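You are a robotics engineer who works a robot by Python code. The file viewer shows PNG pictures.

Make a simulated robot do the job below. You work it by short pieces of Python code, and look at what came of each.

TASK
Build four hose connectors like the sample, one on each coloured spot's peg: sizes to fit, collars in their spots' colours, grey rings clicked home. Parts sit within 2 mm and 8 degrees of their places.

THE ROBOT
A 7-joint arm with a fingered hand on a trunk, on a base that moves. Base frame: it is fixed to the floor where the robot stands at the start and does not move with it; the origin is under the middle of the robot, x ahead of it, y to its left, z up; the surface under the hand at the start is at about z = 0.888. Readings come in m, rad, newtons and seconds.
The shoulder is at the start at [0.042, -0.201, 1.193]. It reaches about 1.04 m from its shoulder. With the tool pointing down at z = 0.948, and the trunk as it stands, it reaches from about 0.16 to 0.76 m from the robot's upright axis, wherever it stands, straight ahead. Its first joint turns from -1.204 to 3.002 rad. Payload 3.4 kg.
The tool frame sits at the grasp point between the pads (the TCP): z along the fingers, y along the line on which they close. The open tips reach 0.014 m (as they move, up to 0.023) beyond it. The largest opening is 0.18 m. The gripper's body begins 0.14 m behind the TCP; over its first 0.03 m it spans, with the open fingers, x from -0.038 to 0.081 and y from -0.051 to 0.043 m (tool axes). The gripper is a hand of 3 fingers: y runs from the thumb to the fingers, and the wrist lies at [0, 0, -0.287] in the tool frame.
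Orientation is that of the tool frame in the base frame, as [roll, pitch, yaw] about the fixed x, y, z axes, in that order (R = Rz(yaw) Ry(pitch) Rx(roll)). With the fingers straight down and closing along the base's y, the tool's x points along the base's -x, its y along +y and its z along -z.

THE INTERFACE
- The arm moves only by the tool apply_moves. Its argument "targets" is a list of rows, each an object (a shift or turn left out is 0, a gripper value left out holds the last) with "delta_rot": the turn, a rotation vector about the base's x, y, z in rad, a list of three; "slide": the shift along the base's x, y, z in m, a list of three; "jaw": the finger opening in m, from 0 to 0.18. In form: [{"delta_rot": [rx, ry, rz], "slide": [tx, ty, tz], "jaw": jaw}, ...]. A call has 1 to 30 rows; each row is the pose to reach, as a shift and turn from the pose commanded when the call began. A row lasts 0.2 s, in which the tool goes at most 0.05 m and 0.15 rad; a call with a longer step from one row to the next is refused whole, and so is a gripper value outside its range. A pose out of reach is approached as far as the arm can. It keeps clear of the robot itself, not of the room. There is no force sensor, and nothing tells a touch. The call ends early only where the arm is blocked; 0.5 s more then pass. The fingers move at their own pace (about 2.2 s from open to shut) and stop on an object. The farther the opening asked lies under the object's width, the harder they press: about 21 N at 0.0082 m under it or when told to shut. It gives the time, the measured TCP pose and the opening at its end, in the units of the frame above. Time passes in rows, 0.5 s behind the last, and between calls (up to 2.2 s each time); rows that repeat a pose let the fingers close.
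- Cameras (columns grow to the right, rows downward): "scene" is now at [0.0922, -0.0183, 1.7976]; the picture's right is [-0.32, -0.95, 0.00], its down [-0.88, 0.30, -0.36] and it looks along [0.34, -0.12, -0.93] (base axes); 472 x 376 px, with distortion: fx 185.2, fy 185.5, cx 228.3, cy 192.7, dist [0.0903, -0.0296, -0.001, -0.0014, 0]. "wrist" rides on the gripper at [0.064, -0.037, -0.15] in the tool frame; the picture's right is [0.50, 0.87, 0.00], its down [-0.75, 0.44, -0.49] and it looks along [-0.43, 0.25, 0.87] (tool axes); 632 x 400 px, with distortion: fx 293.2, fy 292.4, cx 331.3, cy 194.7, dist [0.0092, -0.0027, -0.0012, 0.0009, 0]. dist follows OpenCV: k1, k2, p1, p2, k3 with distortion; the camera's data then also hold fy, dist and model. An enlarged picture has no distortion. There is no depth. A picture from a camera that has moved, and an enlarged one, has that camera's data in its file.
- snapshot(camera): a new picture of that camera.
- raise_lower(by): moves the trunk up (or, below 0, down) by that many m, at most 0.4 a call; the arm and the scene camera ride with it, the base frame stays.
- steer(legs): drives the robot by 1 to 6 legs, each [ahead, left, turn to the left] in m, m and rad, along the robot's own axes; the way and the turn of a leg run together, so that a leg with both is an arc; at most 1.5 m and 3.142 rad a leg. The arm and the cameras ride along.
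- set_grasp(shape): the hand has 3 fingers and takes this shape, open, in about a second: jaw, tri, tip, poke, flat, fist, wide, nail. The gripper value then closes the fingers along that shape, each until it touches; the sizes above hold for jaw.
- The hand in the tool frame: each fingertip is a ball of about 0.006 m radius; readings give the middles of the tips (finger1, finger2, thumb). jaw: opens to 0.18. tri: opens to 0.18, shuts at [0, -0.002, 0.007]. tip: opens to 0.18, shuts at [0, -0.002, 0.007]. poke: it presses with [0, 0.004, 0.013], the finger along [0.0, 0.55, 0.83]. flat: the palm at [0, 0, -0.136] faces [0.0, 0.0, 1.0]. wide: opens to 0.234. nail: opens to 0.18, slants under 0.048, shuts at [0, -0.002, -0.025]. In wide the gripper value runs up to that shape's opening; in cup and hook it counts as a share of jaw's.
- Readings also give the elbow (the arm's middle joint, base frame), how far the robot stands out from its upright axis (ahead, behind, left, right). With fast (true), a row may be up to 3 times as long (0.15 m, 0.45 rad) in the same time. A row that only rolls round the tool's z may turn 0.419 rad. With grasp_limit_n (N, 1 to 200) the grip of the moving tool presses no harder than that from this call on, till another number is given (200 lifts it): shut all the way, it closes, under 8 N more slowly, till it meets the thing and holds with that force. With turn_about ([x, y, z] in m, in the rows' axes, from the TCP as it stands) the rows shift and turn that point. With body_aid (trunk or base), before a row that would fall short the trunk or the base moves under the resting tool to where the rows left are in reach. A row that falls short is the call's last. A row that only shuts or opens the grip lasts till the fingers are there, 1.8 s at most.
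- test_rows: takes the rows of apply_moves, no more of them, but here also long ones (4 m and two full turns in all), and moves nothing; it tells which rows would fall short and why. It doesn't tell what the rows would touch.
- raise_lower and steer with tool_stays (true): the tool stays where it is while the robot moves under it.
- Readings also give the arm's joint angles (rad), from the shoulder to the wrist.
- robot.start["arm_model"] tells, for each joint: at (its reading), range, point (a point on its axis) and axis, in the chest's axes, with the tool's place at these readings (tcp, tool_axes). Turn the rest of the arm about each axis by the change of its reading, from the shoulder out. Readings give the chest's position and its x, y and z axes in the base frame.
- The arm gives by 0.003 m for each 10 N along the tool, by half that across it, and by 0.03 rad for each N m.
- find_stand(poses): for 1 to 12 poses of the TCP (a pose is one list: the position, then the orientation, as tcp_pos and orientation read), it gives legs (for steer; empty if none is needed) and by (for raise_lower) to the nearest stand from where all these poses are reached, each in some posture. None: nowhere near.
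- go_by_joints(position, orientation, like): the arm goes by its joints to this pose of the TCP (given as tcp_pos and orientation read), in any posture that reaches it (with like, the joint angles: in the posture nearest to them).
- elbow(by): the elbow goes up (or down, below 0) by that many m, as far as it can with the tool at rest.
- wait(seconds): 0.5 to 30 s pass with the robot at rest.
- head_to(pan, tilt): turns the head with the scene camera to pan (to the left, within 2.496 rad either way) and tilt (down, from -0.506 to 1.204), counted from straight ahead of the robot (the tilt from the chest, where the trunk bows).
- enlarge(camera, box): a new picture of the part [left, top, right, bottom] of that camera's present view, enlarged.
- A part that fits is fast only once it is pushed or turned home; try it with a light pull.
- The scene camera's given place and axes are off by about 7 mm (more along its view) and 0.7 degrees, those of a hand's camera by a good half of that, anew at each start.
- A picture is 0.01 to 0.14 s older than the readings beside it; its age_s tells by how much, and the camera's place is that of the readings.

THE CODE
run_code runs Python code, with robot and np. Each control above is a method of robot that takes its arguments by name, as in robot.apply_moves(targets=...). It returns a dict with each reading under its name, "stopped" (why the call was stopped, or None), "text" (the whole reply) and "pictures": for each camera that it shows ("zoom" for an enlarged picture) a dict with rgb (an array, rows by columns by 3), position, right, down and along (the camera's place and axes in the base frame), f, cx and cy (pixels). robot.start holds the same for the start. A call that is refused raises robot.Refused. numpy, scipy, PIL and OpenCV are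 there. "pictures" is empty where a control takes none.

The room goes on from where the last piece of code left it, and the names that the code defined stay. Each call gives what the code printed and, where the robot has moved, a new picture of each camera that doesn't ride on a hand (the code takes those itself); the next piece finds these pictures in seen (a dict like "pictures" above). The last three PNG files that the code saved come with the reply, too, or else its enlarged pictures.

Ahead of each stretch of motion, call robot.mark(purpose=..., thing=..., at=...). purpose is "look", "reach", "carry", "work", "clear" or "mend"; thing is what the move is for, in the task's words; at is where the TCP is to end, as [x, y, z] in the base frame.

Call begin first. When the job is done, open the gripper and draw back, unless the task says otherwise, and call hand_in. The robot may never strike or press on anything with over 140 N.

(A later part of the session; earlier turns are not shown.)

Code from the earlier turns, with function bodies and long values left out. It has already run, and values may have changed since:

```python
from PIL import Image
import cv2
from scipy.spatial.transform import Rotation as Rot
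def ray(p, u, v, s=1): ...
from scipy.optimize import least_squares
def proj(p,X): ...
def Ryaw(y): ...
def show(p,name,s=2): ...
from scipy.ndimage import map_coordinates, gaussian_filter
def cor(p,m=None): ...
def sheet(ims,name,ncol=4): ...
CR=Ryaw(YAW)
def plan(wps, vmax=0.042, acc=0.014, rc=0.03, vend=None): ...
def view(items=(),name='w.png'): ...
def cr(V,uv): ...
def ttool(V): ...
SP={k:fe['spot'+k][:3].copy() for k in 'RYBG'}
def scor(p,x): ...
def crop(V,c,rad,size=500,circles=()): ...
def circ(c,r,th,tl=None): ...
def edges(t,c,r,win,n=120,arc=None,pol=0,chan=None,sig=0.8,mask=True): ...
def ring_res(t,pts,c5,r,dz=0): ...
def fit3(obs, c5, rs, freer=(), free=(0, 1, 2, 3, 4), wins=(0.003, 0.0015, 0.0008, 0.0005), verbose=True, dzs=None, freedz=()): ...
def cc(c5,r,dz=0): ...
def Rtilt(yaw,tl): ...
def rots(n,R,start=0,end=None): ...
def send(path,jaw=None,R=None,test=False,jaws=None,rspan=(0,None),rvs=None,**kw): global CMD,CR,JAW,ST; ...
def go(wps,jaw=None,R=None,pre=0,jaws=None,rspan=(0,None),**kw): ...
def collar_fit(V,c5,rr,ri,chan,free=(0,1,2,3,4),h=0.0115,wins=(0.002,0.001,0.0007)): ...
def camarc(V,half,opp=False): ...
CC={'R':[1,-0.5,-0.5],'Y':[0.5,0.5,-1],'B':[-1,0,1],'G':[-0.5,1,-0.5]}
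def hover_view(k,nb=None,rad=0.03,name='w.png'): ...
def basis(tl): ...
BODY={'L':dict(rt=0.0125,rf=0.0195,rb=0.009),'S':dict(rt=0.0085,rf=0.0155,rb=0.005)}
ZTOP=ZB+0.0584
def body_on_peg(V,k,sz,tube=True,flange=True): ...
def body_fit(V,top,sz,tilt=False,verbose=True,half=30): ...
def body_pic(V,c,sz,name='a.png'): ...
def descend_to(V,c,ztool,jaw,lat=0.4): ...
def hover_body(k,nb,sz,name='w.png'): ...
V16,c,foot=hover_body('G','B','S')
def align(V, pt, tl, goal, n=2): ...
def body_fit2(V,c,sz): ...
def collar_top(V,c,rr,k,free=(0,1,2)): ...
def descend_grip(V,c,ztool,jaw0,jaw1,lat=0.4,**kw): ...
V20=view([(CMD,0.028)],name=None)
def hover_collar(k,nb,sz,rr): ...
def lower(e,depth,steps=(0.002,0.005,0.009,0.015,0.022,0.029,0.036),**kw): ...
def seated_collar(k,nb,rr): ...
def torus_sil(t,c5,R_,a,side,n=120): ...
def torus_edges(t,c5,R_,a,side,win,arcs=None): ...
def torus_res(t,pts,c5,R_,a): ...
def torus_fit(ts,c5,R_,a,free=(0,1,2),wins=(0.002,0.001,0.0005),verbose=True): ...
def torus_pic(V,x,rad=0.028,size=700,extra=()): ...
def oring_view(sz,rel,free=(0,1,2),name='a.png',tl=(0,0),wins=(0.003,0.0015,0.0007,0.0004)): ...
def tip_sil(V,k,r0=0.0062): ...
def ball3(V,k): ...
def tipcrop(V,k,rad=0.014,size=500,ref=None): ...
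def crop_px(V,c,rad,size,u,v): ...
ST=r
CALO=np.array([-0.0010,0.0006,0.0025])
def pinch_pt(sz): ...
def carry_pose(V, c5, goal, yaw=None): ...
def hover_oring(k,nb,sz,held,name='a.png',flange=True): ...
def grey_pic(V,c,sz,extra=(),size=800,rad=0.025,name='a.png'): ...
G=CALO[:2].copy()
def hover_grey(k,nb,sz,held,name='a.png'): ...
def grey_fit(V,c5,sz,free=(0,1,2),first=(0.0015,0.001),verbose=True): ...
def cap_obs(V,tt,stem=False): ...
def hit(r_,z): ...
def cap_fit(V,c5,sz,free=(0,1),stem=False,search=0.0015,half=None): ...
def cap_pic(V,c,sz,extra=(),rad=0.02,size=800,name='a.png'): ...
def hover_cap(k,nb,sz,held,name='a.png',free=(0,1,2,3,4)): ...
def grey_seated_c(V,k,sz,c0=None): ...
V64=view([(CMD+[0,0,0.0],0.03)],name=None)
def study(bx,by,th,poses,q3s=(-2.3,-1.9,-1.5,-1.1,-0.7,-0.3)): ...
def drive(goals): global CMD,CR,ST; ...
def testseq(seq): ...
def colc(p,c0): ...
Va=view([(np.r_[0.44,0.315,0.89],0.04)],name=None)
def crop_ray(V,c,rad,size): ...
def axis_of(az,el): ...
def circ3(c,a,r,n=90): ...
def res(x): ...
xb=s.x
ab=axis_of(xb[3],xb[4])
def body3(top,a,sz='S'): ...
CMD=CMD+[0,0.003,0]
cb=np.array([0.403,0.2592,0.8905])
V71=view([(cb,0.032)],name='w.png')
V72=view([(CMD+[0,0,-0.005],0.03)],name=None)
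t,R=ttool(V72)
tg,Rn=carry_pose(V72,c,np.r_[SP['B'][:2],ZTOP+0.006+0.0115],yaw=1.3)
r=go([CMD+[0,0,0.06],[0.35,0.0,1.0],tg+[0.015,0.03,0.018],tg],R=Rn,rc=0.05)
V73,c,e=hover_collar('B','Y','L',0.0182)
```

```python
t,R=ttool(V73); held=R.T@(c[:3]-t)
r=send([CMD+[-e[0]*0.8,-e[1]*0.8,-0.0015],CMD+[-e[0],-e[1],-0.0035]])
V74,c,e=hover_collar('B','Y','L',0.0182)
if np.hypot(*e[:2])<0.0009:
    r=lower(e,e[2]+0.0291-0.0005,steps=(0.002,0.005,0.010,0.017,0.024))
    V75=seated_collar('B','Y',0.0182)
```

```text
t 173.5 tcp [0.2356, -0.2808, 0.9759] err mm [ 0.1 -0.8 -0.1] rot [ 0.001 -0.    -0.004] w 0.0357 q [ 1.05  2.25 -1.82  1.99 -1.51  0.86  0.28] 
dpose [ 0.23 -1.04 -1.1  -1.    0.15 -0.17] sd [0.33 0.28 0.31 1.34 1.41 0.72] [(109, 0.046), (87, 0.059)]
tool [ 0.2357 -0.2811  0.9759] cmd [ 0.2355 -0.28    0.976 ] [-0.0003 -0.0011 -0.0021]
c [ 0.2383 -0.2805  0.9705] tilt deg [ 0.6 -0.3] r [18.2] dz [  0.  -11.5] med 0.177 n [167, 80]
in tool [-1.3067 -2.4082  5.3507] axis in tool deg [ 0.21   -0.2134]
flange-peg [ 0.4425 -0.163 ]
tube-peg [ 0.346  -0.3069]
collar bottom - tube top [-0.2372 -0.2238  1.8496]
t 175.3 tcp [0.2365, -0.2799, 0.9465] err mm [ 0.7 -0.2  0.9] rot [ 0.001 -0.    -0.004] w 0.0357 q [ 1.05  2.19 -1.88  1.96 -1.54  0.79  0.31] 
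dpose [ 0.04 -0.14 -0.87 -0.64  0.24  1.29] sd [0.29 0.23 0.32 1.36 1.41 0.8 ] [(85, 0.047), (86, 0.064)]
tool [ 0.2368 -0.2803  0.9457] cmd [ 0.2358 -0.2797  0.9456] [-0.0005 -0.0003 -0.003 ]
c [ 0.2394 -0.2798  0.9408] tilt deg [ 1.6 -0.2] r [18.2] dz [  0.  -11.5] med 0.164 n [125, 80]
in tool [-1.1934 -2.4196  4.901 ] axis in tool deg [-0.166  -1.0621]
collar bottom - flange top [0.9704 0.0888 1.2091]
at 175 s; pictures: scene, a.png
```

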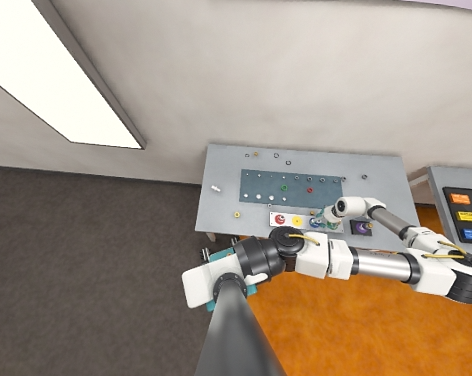

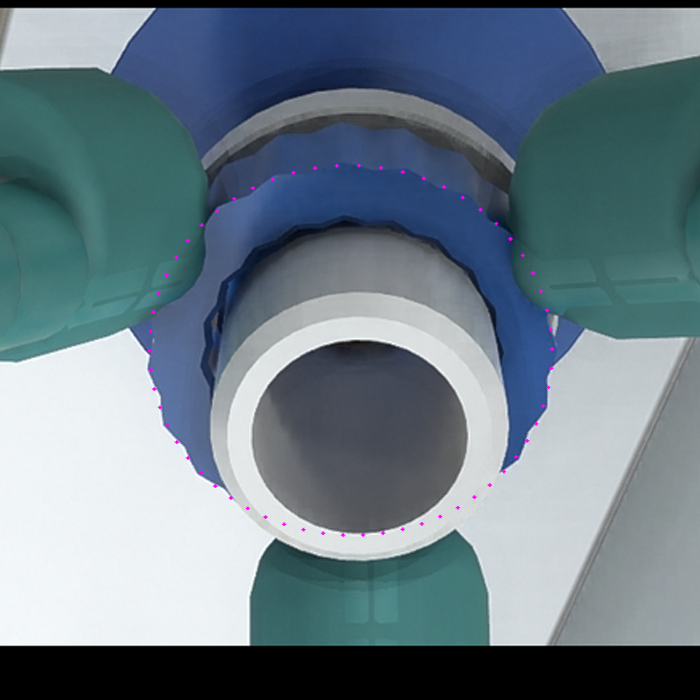

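```python
def lying_pts(pc,top,a,sz='S'):
    B=BODY[sz]; cam=np.array(pc['position']); out=[]
    for s0,s1,r_ in ((0.003,0.024,B['rt']),(0.040,0.057,B['rt']-0.0002)):
        for s in np.linspace(s0,s1,14):
            c_=top+a*s; v=cam-c_; v=v-a*(v@a); D=np.linalg.norm(v); v/=D; w=np.cross(a,v); k=r_/D
            for sg in (1,-1): out.append((c_+r_*(k*v+sg*np.sqrt(1-k*k)*w),a))
    for s,r_,sg in ((0.0015,B['rt'],-1),(0.0291,B['rf'],-1),(0.0347,B['rf'],1),(0.0584,B['rt']-0.0002,1)):
        c_=top+a*s; X=circ3(c_,a,r_,40)
        for x in X:
            rad=(x-c_)/r_
            if (cam-x)@rad>0: out.append((x,np.cross(a,rad)))
    return np.array([o[0] for o in out]),np.array([o[1] for o in out])
def lying_fit(VT,top,a,wins=(0.002,0.0012,0.0007,0.0005),sz='S',verbose=True):
    e1=np.cross(a,[0.3,0.2,1.]); e1/=np.linalg.norm(e1); e2=np.cross(a,e1); top=np.array(top,float); a=np.array(a,float)
    for w in wins:
        obs=[]
        for t in VT:
            pc=cor(t); X,T=lying_pts(pc,top,a,sz); uv=proj(pc,X); tg=proj(pc,X+T*1e-4)-uv; nr=np.c_[tg[:,1],-tg[:,0]]; nr/=np.linalg.norm(nr,axis=1)[:,None]
            sc=np.dot(top-pc['position'],pc['along'])/t['f']; wpx=max(2,w/sc); s=np.arange(-wpx-1,wpx+1.01,0.25)
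            rgb=gaussian_filter(t['rgb'].astype(np.float32),(0.8,0.8,0)); im=rgb.mean(2)
            prof=map_coordinates(im,[uv[:,1,None]+nr[:,1,None]*s,uv[:,0,None]+nr[:,0,None]*s],order=1,mode='nearest')
            g=np.abs(prof[:,8:]-prof[:,:-8])/2; ss=s[4:-4]; i=g.argmax(1); st=g[np.arange(len(i)),i]; pts=uv+nr*ss[i][:,None]
            H,W=im.shape; m_=((rgb[...,1]>1.4*rgb[...,0])&(rgb[...,2]>1.3*rgb[...,0])).astype(np.uint8); m_=cv2.dilate(m_,np.ones((9,9),np.uint8))
            ok=(i>0)&(i<len(ss)-1)&(st>2)&(pts[:,0]>3)&(pts[:,0]<W-4)&(pts[:,1]>3)&(pts[:,1]<H-4)
            ok&=m_[np.clip(pts[:,1].round().astype(int),0,H-1),np.clip(pts[:,0].round().astype(int),0,W-1)]==0
            obs.append((pc,X[ok],pts[ok],nr[ok],sc))
        mid=top+a*0.03
        def mv(x,X): return (X-mid)@Rot.from_rotvec(e1*x[3]+e2*x[4]).as_matrix().T+mid+x[:3]
        def res(x): return np.concatenate([((proj(pc,mv(x,X))-pts)*nr).sum(1)*sc for pc,X,pts,nr,sc in obs])
        s=least_squares(res,np.zeros(5),loss='cauchy',f_scale=max(w/5,0.00012),x_scale=[1e-3]*3+[0.03]*2)
        a=Rot.from_rotvec(e1*s.x[3]+e2*s.x[4]).as_matrix()@a; top=mv(s.x,top[None])[0]
    if verbose: print('top',top,'az',round(np.degrees(np.arctan2(a[1],a[0])),1),'el',round(np.degrees(np.arcsin(a[2])),1),'med',round(float(np.median(np.abs(s.fun)))*1e3,3),[len(o[1]) for o in obs])
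    return top,a
tp,ab=lying_fit([Va['tiles'][0]],xb[:3],ab)
tp2,ab2=lying_fit([V71['full']],tp+[0.001,0.001,0],ab)
sheet([crop(Va,np.r_[0.44,0.315,0.89],0.045,900,body3(tp,ab))],'a.png',1)
def pinch_pose(top,a,s0=0.020,gam=np.radians(54),below=0.001):
    b=np.cross([0,0,1.],a); b/=np.linalg.norm(b); up=np.cross(a,b)   # up: radial, towards the thumb
    z=np.cos(gam)*a-np.sin(gam)*up; y=-(np.sin(gam)*a+np.cos(gam)*up); Rn=np.c_[np.cross(y,z),y,z]
    pp=np.array([0,0.0089,0.007])+CALO
    return top+a*s0-up*below-Rn@pp,Rn
pT,RT=pinch_pose(tp,ab); print(pT,RT)
def rowsfor(seq):
    return [{'slide':[float(a) for a in np.array(p)-CMD],'delta_rot':[float(a) for a in Rot.from_matrix(R_@CR.T).as_rotvec()]} for p,R_ in seq]
def Rlean(lam,T):
    # thumb side down, wrist leaning towards azimuth lam by T
    return Rot.from_rotvec(T*np.array([-np.sin(lam),np.cos(lam),0])).as_matrix()@Ryaw(lam+np.pi/2)
for lam in (-0.7,-0.3,0.1):
    print(lam,robot.test_rows(targets=rowsfor([(CMD+[0,0,0.06],CR),((0.36,0.1,1.0),Ryaw(2.0)),(pT+[0,0,0.05],RT),(pT,RT),(pT+[0,0,0.06],RT),((0.41,0.29,0.95),Rlean(lam,np.radians(54))),((0.41,0.29,0.925),Rlean(lam,np.radians(54))),((0.41,0.29,0.925),Ryaw(lam+np.pi/2))]))['text'].split('\n')[0][:300])
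```

```text
top [0.4336 0.2856 0.8901] az 64.5 el 16.1 med 0.069 [97]
top [0.4346 0.2849 0.8888] az 64.9 el 15.7 med 0.172 [113]
[0.4422 0.3013 0.908 ] [[ 0.9023 -0.2651  0.3401]
 [-0.4312 -0.5547  0.7116]
 [-0.     -0.7887 -0.6148]]
-0.7 every row is in reach
-0.3 every row is in reach
0.1 every row is in reach
at 175 s; pictures: scene, a.png
```

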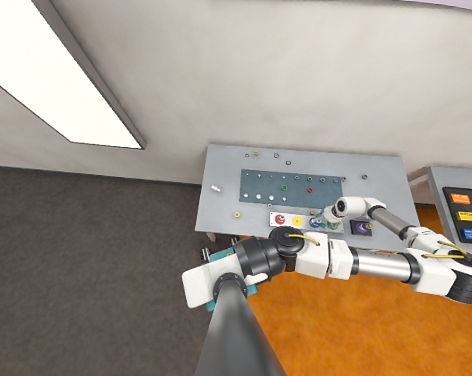

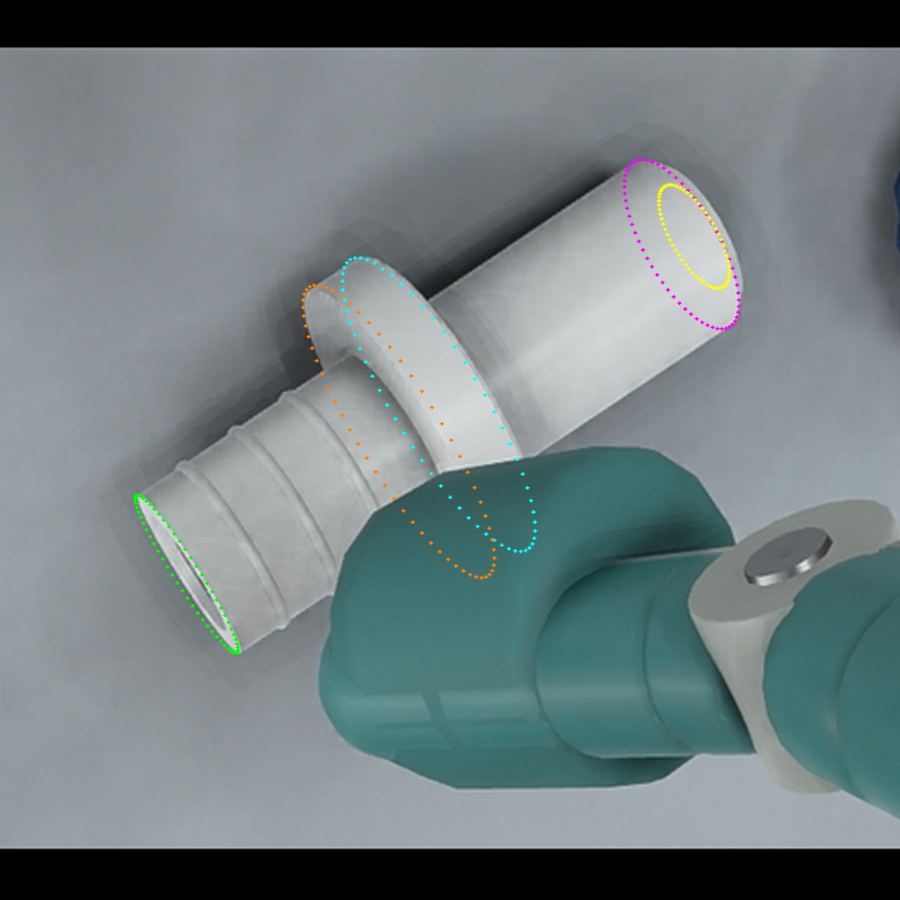

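```python
robot.mark(purpose='clear',thing='large blue collar',at=[float(a) for a in np.r_[CMD[:2],1.0]])
c0=CMD.copy()
r=send([c0-[0,0,0.0005],c0],jaws=[0.05,0.05])
V76=view([(np.r_[SP['B'][:2],0.94],0.03)],name=None)
sheet([crop(V76,np.r_[SP['B'][:2],0.94],0.03,600)],'b.png',1)
tp=np.array([0.434,0.2853,0.888]); pT,RT=pinch_pose(tp,ab)
robot.mark(purpose='mend',thing='small body that lies on its side',at=[float(a) for a in pT])
r=go([CMD+[0,0,0.07],[0.35,0.02,1.02],pT+[-0.01,-0.03,0.06],pT+[0,0,0.028]],R=RT,rspan=(3,-1),jaws=[0.05]*4+[0.046]*26,rc=0.05)
V77=view([(tp+ab*0.028,0.04)],name='w.png')
tp,ab=lying_fit([V77['tiles'][0]],tp,ab,wins=(0.004,0.003,0.002,0.0012,0.0007,0.0005))
sheet([crop(V77,tp+ab*0.028,0.04,900,body3(tp,ab))],'a.png',1)
```

```text
t 176.8 tcp [0.2369, -0.2793, 0.9452] err mm [ 1.1  0.4 -0.4] rot [ 0.001 -0.    -0.004] w 0.0514 q [ 1.07  2.19 -1.89  1.96 -1.54  0.8   0.31] 
t 182.0 tcp [0.443, 0.2993, 0.9349] err mm [ 0.4 -1.7  1. ] rot [ 0.001  0.009 -0.003] w 0.0469 q [ 0.99  1.14 -1.62  2.06 -2.65  0.35  0.7 ] 
top [0.432  0.2846 0.8882] az 64.9 el 15.5 med 0.045 [105]
at 182 s; pictures: scene, b.png, w.png, a.png
```

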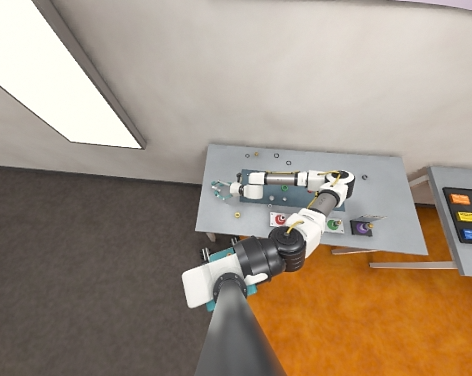

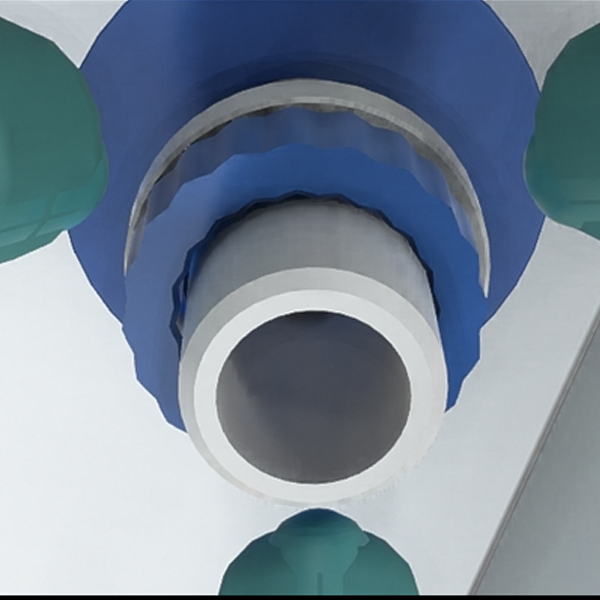

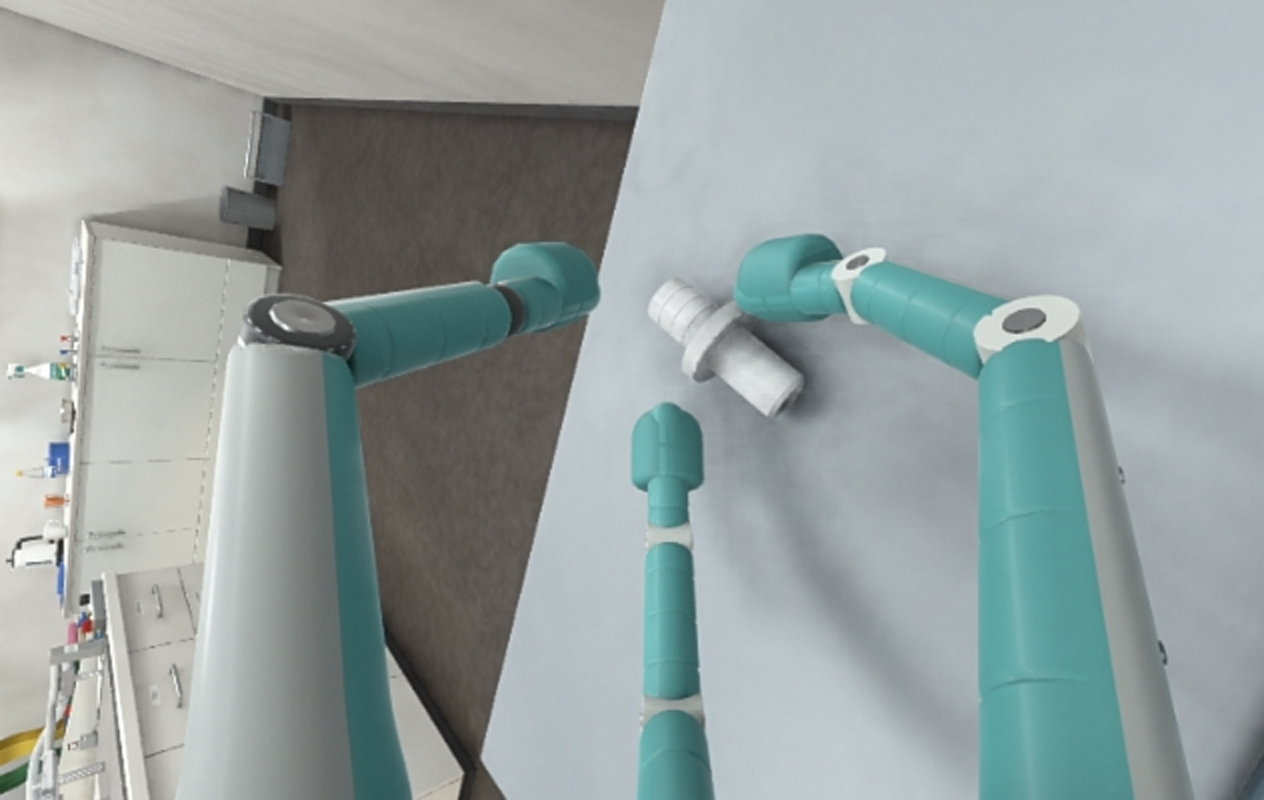

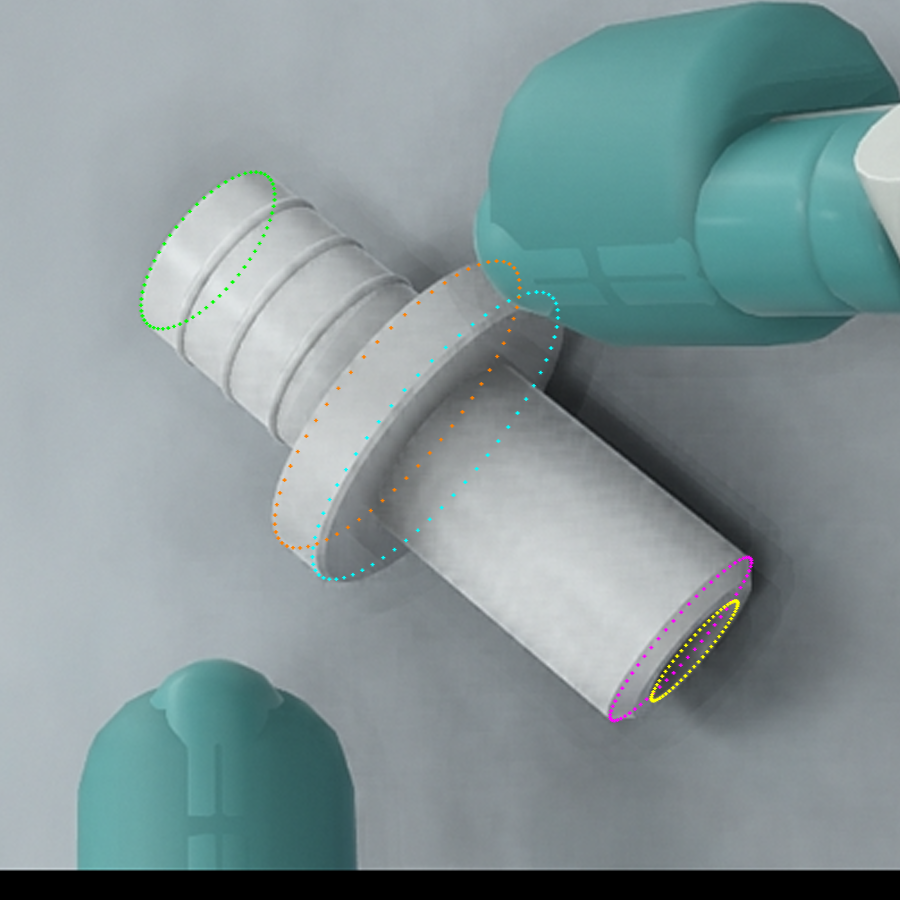

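```python
t,R=ttool(V77); pT,RT=pinch_pose(tp,ab,s0=0.0195)
d=pT-t; print(d*1000,Rot.from_matrix(RT@R.T).as_rotvec())
r=go([CMD+d*[1,1,0.35],CMD+d],R=RT@R.T@CR,vmax=0.012,acc=0.005)
V78=view([(tp+ab*0.028,0.04)],name=None)
tp2,ab2=lying_fit([V78['tiles'][0]],tp,ab,wins=(0.003,0.002,0.0012,0.0007,0.0005))
t,R=ttool(V78); pT,RT=pinch_pose(tp2,ab2,s0=0.0195); print('left',(pT-t)*1000,'in tool',R.T@(pT-t)*1000,Rot.from_matrix(RT@R.T).as_rotvec())
print(r['fingertips'])
sheet([crop(V78,tp2+ab2*0.028,0.04,900,body3(tp2,ab2))],'a.png',1)
```

```text
[ -1.6623  -0.6295 -28.2041] [-0.0093 -0.0058  0.0079]
t 183.7 tcp [0.4426, 0.2989, 0.9059] err mm [ 1.7 -1.4  0.2] rot [ 0.002  0.006 -0.005] w 0.0469 q [ 0.82  1.11 -1.48  1.99 -2.62  0.33  0.58] 
top [0.4327 0.2846 0.8878] az 64.4 el 16.3 med 0.068 [96]
left [-0.7686 -0.9704 -0.0265] in tool [-0.2808  0.7703 -0.9279] [ 0.0132 -0.0044 -0.0061]
[[0.0249, 0.0153, 0.0069], [-0.0251, 0.0154, 0.0068], [0.0003, -0.0302, 0.0073]]
at 184 s; pictures: scene, a.png
```

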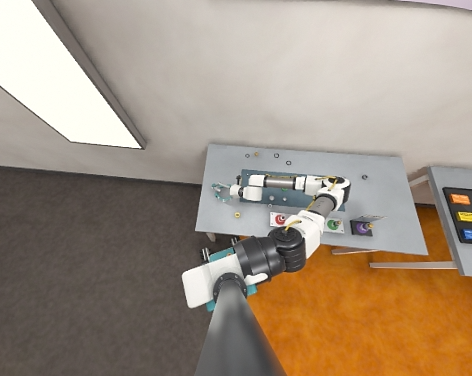

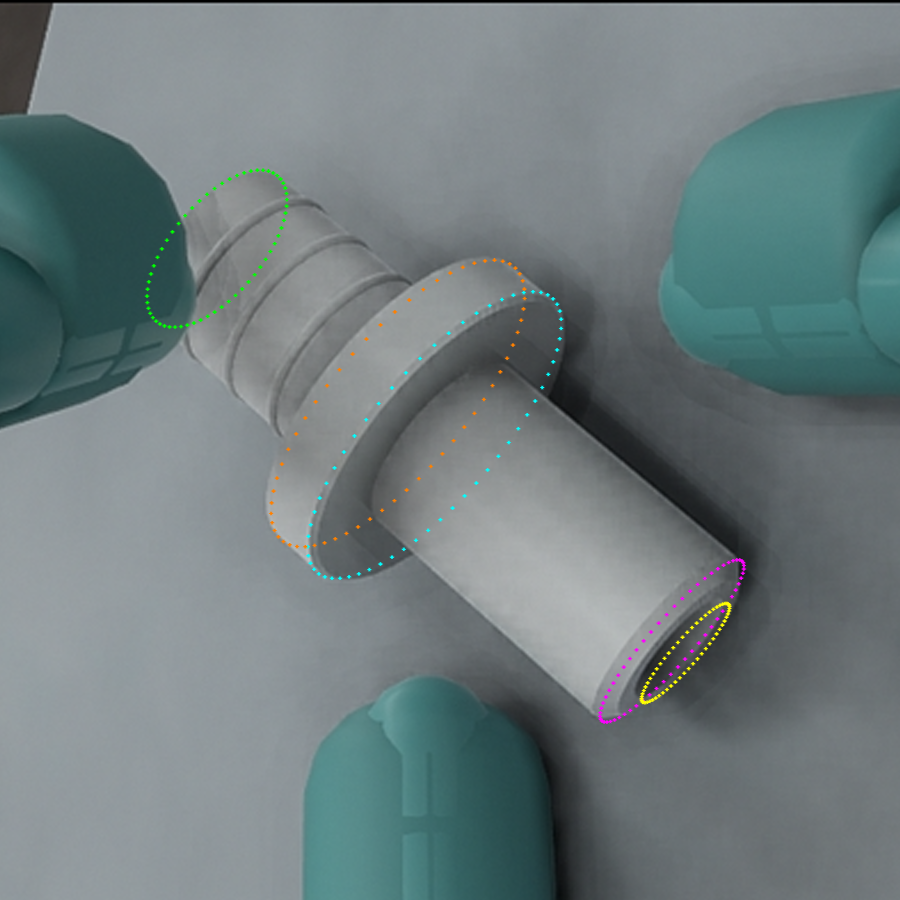

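```python
r=send([CMD,CMD],jaws=[0.016,0.016])
print(r['fingertips'])
V79=view([(tp2+ab2*0.028,0.04)],name=None)
tp3,ab3=lying_fit([V79['tiles'][0]],tp2,ab2,wins=(0.003,0.002,0.0012,0.0007,0.0005))
t,R=ttool(V79); print('top in tool',R.T@(tp3-t)*1000,'axis',R.T@ab3)
for f in r['fingertips']:
    X=t+R@(np.array(f)+CALO)-tp3; print('ball s',round(X@ab3*1000,1),'radial',np.round((X-ab3*(X@ab3))*1000,1),round(np.linalg.norm(X-ab3*(X@ab3))*1000,1))
sheet([crop(V79,tp3+ab3*0.028,0.04,900,body3(tp3,ab3))],'a.png',1)
```

```text
t 185.1 tcp [0.4416, 0.2989, 0.9088] err mm [ 0.7 -1.4  3.1] rot [ 0.002  0.006 -0.005] w 0.022 q [ 0.82  1.11 -1.48  2.   -2.62  0.33  0.58] 
[[0.0127, 0.0054, 0.0053], [-0.0122, 0.0055, 0.0065], [-0.0006, -0.013, 0.0046]]
top [0.4336 0.2794 0.8901] az 65.5 el 21.3 med 0.094 [58]
top in tool [ 1.6581 26.0496 -7.0107] axis [-0.0103 -0.8623  0.5062]
ball s 24.7 radial [ 9.8 -3.4 -2.4] 10.6
ball s 25.5 radial [-12.7   7.3  -3.5] 15.1
ball s 40.3 radial [-3.7 -1.2  6.8] 7.8
at 185 s; pictures: scene, a.png
```

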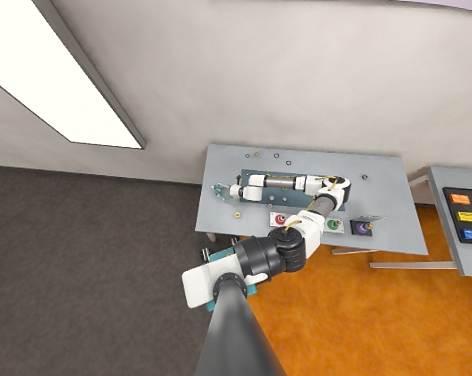

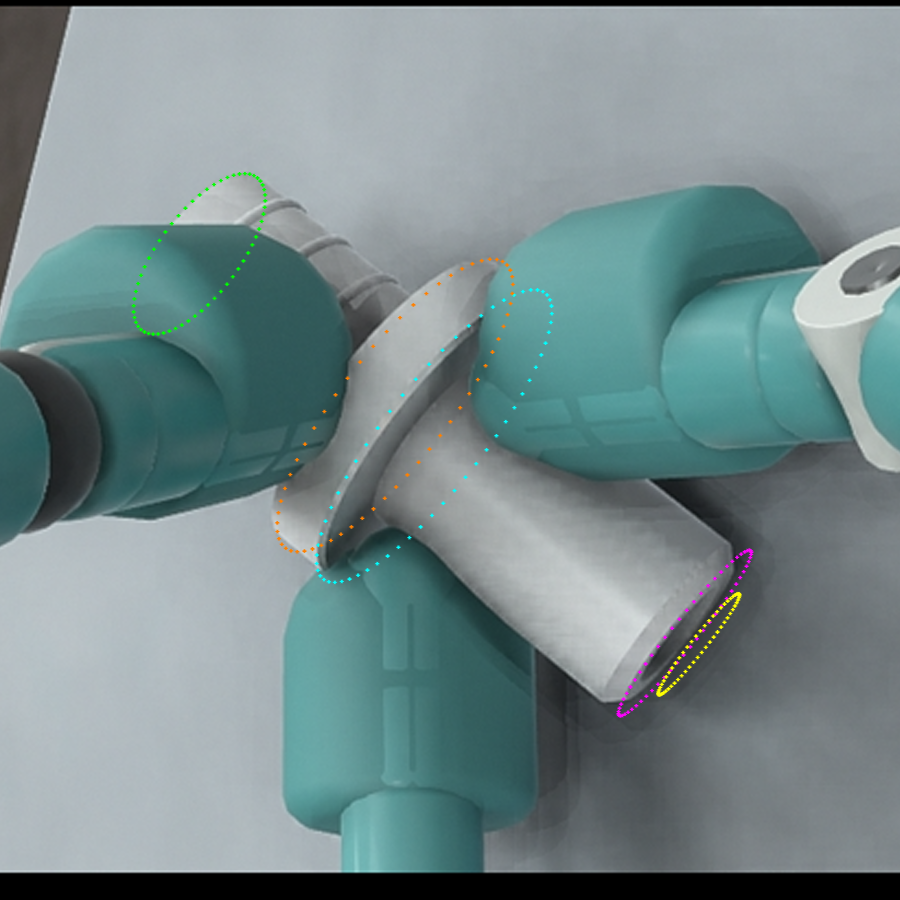

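```python
pc,f_=crop_ray(V79,tp3+ab3*0.028,0.04,900)
sil=[(440,552),(590,690),(660,488),(722,535),(285,197),(395,283)]
cir=[((0.0584,0.0088),[(175,222),(205,192),(247,173)]),((0.0015,0.009),[(603,697),(655,615),(728,543)]),((0.0,0.0075),[(625,701),(735,570)]),((0.0340,0.016),[(273,505),(355,352),(405,294),(470,262)]),((0.0292,0.016),[(322,560),(345,475),(410,378),(470,320)])]
def res(x):
    top=x[:3]; a=axis_of(x[3],x[4]); out=[]
    for p_ in sil:
        o,d=ray(pc,*f_(*p_)); n=np.cross(d,a); n/=np.linalg.norm(n); out.append(abs((top-o)@n)-0.009)
    for (s,r_),ps in cir:
        uv=proj(pc,circ3(top+a*s,a,r_,1440))
        for p_ in ps: out.append(np.linalg.norm(uv-f_(*p_),axis=1).min()*0.17/pc['f'])
    return np.array(out)*1000
t,R=ttool(V79); sols=[]
for el in (-0.3,-0.1,0.1,0.3):
    s=least_squares(res,[0.433,0.285,0.896-0.028*el,1.13,el],x_scale=[1e-3]*3+[0.03]*2,diff_step=1e-4,loss='soft_l1',f_scale=0.3); print(s.x,np.degrees(s.x[3:]),s.cost); sols.append((s.cost,s.x))
x=min(sols,key=lambda a:a[0])[1]; tp4=x[:3]; ab4=axis_of(x[3],x[4])
for f in ST['fingertips']:
    X=t+R@(np.array(f)+CALO)-tp4; print('ball z',(X+tp4)[2],'s',round(X@ab4*1000,1),'radial',np.round((X-ab4*(X@ab4))*1000,1),round(np.linalg.norm(X-ab4*(X@ab4))*1000,1))
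sheet([crop(V79,tp3+ab3*0.028,0.04,900,body3(tp4,ab4))],'a.png',1)
```

```text
[0.4342 0.2816 0.8902 1.0849 0.5307] [62.1612 30.4082] 2.2866569121444758
[0.4336 0.2836 0.8868 1.138  0.3584] [65.2043 20.5364] 0.6754496506435881
[0.4336 0.2836 0.8868 1.1383 0.3589] [65.22   20.5638] 0.6754554566955945
[0.4336 0.2836 0.8868 1.1383 0.3589] [65.2183 20.5624] 0.6756868063059476
ball z 0.8966734830854268 s 22.4 radial [10.6 -5.7  2. ] 12.2
ball z 0.8957872794570566 s 23.0 radial [-11.8   5.1   0.9] 12.9
ball z 0.9115188842781812 s 37.8 radial [-2.9 -3.4 11.4] 12.3
at 185 s; pictures: a.png
```

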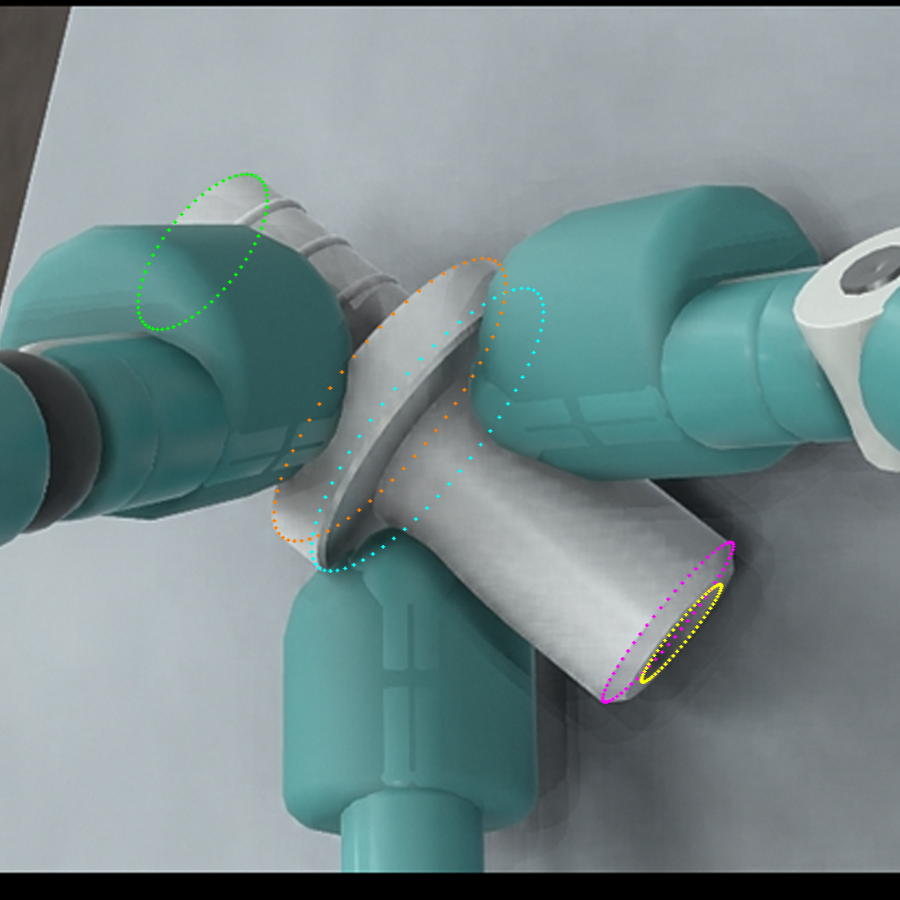

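```python
print(V16['st']['fingertips'],V64['st']['fingertips'])
t,R=ttool(V79); topT=R.T@(tp4-t); aT=R.T@ab4; print(topT*1000,aT)
r=go([CMD+[0,0,0.02],CMD+[-0.005,0,0.05]],vmax=0.02,acc=0.006)
print(r['fingertips'])
V80=view([(CMD+CR@(topT+aT*0.028),0.04)],name=None); t,R=ttool(V80)
sheet([crop(V80,t+R@(topT+aT*0.028),0.04,900,body3(t+R@topT,R@aT))],'a.png',1)
```

```text
[[0.0102, 0.0073, 0.0061], [-0.0123, 0.0065, 0.0065], [0.0, -0.0108, 0.0055]] [[0.0152, 0.0086, 0.0072], [-0.0135, 0.0087, 0.0061], [0.0, -0.0153, 0.0059]]
[-0.1802 26.2729 -2.0373] [-0.0059 -0.8554  0.5179]
t 187.0 tcp [0.4359, 0.2999, 0.9534] err mm [-0.  -0.4 -2.3] rot [ 0.002  0.006 -0.005] w 0.0195 q [ 0.83  1.17 -1.42  2.09 -2.5   0.4   0.49] 
[[0.012, 0.0066, 0.0054], [-0.0114, 0.0079, 0.0056], [0.0, -0.0113, 0.0052]]
at 187 s; pictures: scene, a.png
```

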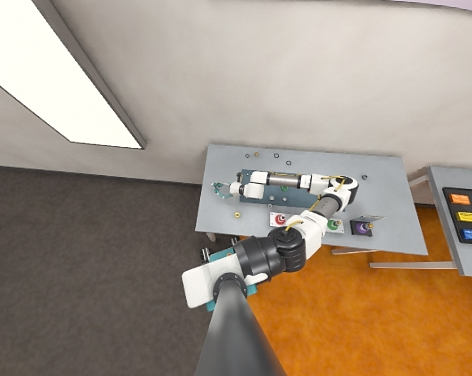

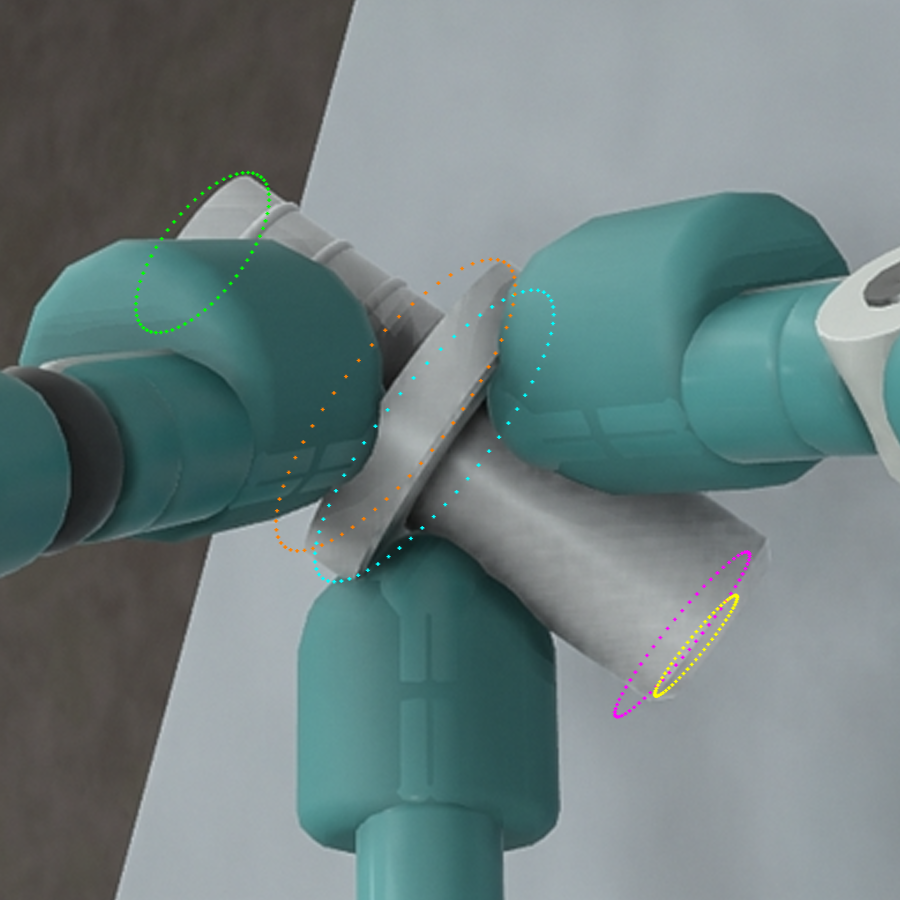

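```python
def manual_fit(V,cen,rad,size,sil,cir,top0,a0):
    pc,f_=crop_ray(V,cen,rad,size); e1=np.cross(a0,[0.3,0.2,1.]); e1/=np.linalg.norm(e1); e2=np.cross(a0,e1)
    sc=np.dot(cen-pc['position'],pc['along'])/pc['f']
    def mk(x):
        a=a0+e1*x[3]+e2*x[4]; a=a/np.linalg.norm(a); return top0+a0*0.03+x[:3]-a*0.03,a
    def res(x):
        top,a=mk(x); out=[]
        for p_ in sil:
            o,d=ray(pc,*f_(*p_)); n=np.cross(d,a); n/=np.linalg.norm(n); out.append(abs((top-o)@n)-0.009)
        for (s,r_),ps in cir:
            uv=proj(pc,circ3(top+a*s,a,r_,2880))
            for p_ in ps: out.append(np.linalg.norm(uv-f_(*p_),axis=1).min()*sc)
        return np.array(out)*1000
    sols=[]
    for i in (-0.3,0,0.3):
        for j in (-0.3,0,0.3):
            x0=np.array([0,0,0,i,j],float); sx=np.array([1e-3]*3+[0.03]*2)
            s=least_squares(lambda y:res(x0+(y-10)*sx),np.full(5,10.),diff_step=3e-3,loss='soft_l1',f_scale=0.3); sols.append((s.cost,x0+(s.x-10)*sx))
    sols.sort(key=lambda a:a[0]); print([round(s[0],2) for s in sols]); return mk(sols[0][1])
t,R=ttool(V80); cen=t+R@(topT+aT*0.028)
im=crop(V80,cen,0.04,900); im=np.clip((im.astype(float)-60)*2.0,0,255).astype(np.uint8)
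sil=[(470,567),(600,662),(715,500),(760,533),(305,222),(435,311)]
cir=[((0.0584,0.0088),[(180,235),(210,197),(243,176)]),((0.0015,0.009),[(652,700),(767,540)]),((0.0340,0.016),[(306,540),(385,392),(445,318),(498,265)]),((0.0292,0.016),[(360,570),(410,485),(460,412),(495,365)])]
tp5,ab5=manual_fit(V80,cen,0.04,900,sil,cir,t+R@topT,R@aT)
print('top in tool',R.T@(tp5-t)*1000,'axis',R.T@ab5,np.degrees(np.arccos((R.T@ab5)[2])))
for f in ST['fingertips']:
    X=t+R@(np.array(f)+CALO)-tp5; print('ball s',round(X@ab5*1000,1),'radial',np.round((X-ab5*(X@ab5))*1000,1),round(np.linalg.norm(X-ab5*(X@ab5))*1000,1))
sheet([im,crop(V80,cen,0.04,900,body3(tp5,ab5))],'a.png',2)
```

```text
[np.float64(0.82), np.float64(0.82), np.float64(0.82), np.float64(0.82), np.float64(0.82), np.float64(0.82), np.float64(1.59), np.float64(1.59), np.float64(1.66)]
top in tool [-0.5639 30.6096  5.908 ] axis [ 0.0004 -0.948   0.3183] 71.43980456023242
ball s 22.8 radial [ 9.1 -7.7  4.7] 12.8
ball s 21.7 radial [-11.9   2.6   4.1] 12.8
ball s 39.7 radial [-3.1 -5.5  9.6] 11.5
at 187 s; pictures: a.png
```

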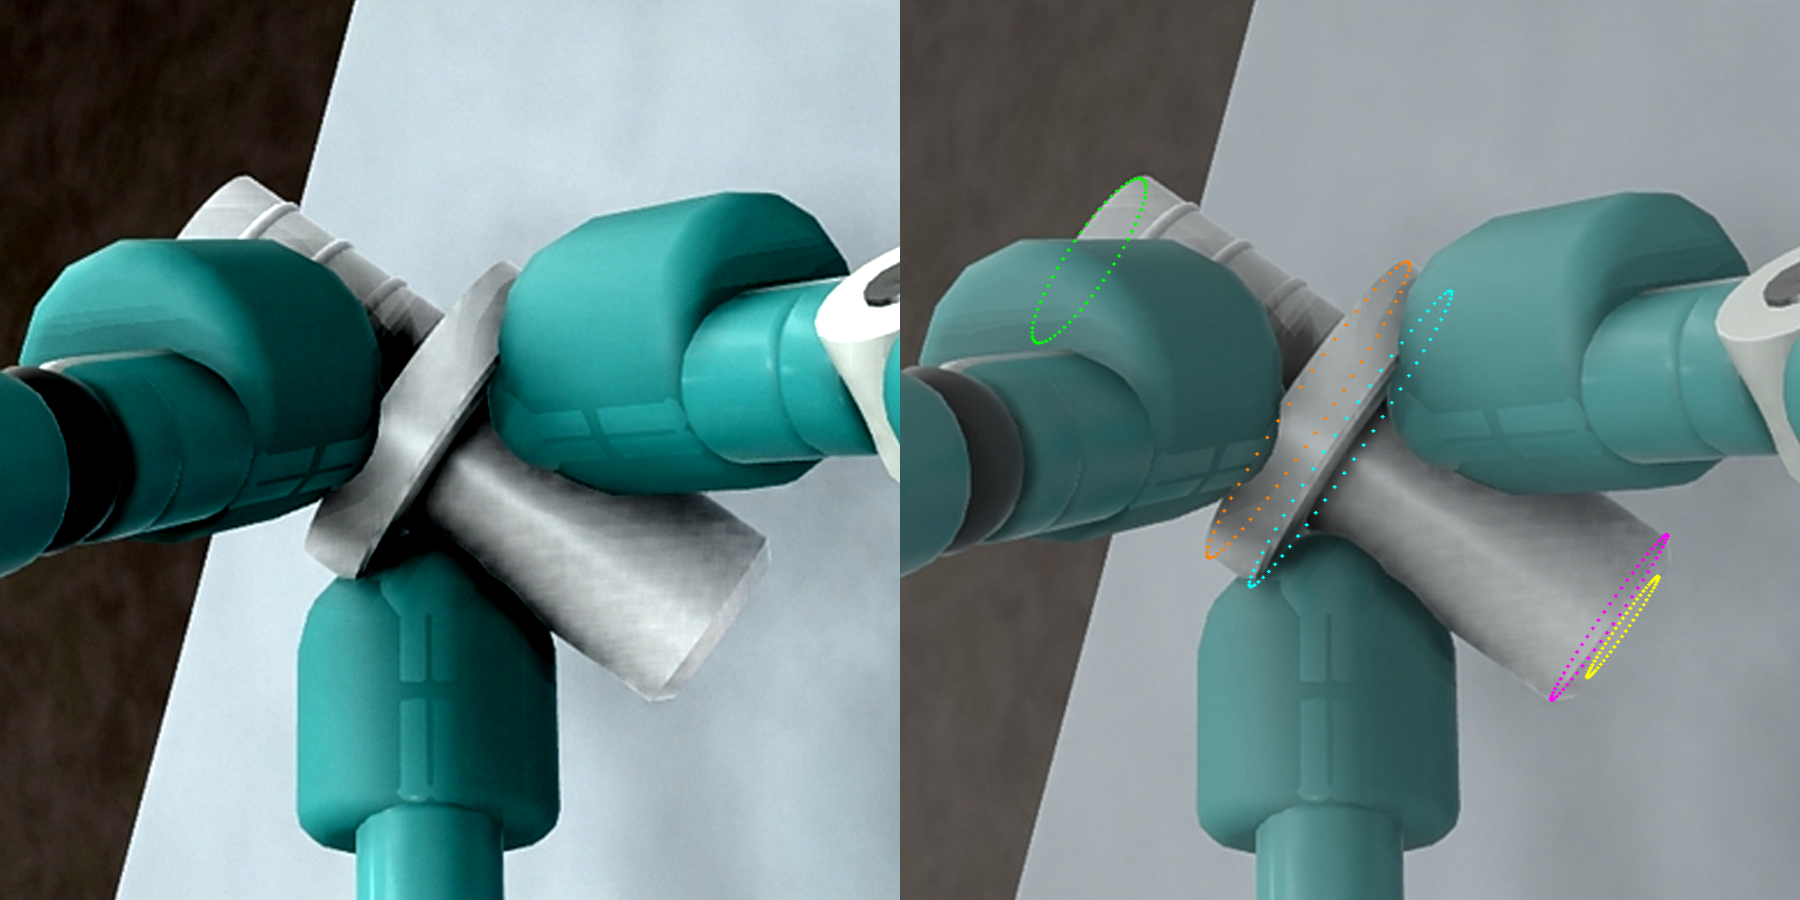

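```python
show(V80['full'],'w.png')
t,R=ttool(V80); pc=cor(V80['full'])
def on_thumb_plane(u,v,x=0.0):
    o,d=ray(pc,u,v,2); o=R.T@(o-t); d=R.T@d; return (o+d*(x-o[0])/d[0])*1000
import itertools
im=cv2.resize(V80['full']['rgb'],None,fx=2,fy=2,interpolation=cv2.INTER_CUBIC).copy()
for y in range(-100,1,20):
    for z in range(-120,21,20):
        uv=proj(pc,t+R@np.array([0,y,z])/1000)[0]*2+0.5
        if 0<uv[0]<1264 and 0<uv[1]<800:
            cv2.circle(im,(int(uv[0]),int(uv[1])),3,(255,0,0),-1); cv2.putText(im,f'{y},{z}',(int(uv[0])+3,int(uv[1])-3),0,0.35,(255,255,0),1)
Image.fromarray(im).save('w.png')
```

```text
at 187 s; pictures: w.png
```

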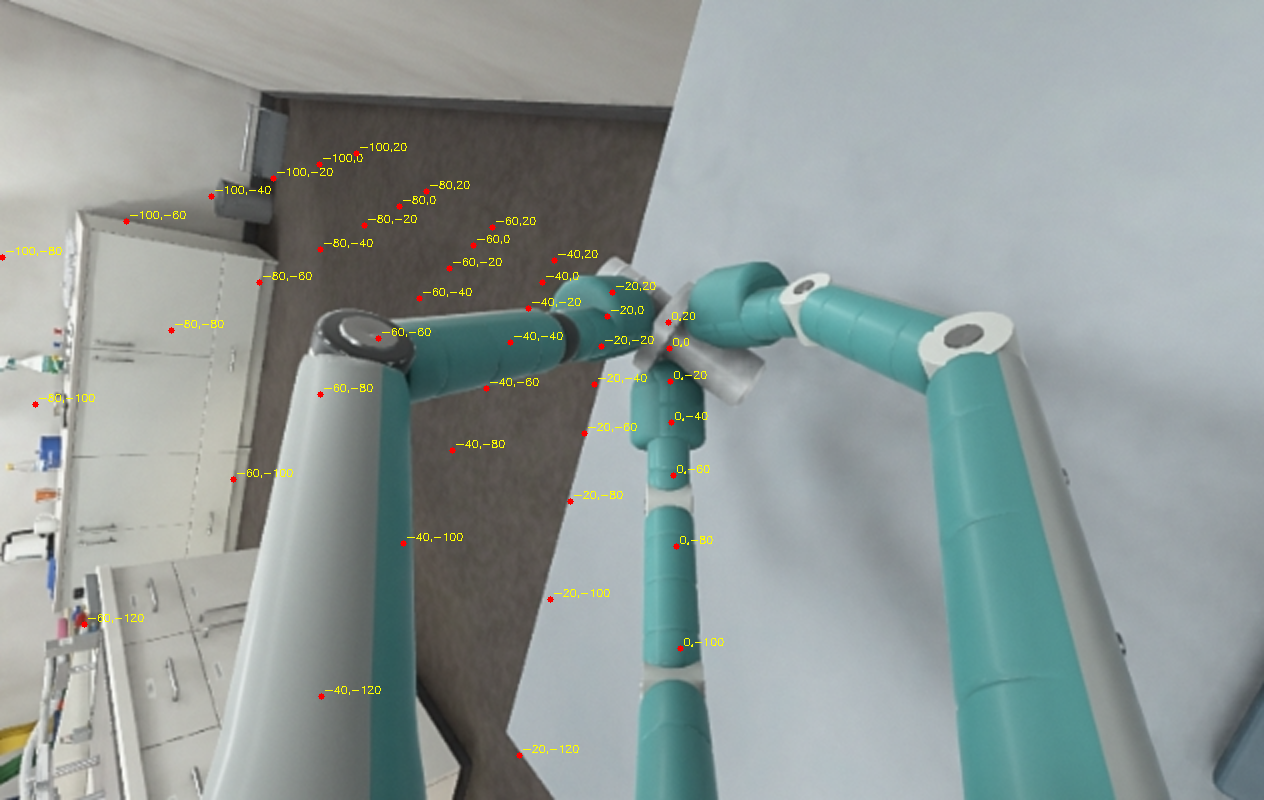

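```python
t,R=ttool(V80); el=np.arcsin(ab5[2]); low=tp5[2]-0.009*np.cos(el)+0.0015*np.sin(el); print(np.degrees(el),low)
dz=low-0.879+0.003
path=plan([CMD+[0,0,-dz]],vmax=0.02,acc=0.006); n=len(path)
path=np.vstack([path,[path[-1]]*2])
r=send(path,jaws=[None]*(n+1)+[0.029])
print(r['fingertips'])
t0=tp5-[0,0,dz]; t0[2]=0.8875; a0=axis_of(np.arctan2(ab5[1],ab5[0]),np.radians(16))
V81=view([(t0+a0*0.028,0.04)],name=None)
tp,ab=lying_fit([V81['tiles'][0]],t0,a0,wins=(0.003,0.002,0.0012,0.0007,0.0005))
sheet([crop(V81,t0+a0*0.028,0.04,900,body3(tp,ab))],'a.png',1)
```

```text
33.104030028734556 0.9187819283294872
t 189.9 tcp [0.4381, 0.2997, 0.9134] err mm [ 2.2 -0.6  0.5] rot [ 0.002  0.006 -0.005] w 0.0272 q [ 0.75  1.12 -1.4   2.01 -2.57  0.35  0.51] 
[[0.017, 0.0107, 0.0076], [-0.0168, 0.01, 0.0072], [-0.0002, -0.0189, 0.0067]]
top [0.4303 0.2831 0.8927] az 65.2 el 14.8 med 0.082 [79]
at 190 s; pictures: scene, a.png
```

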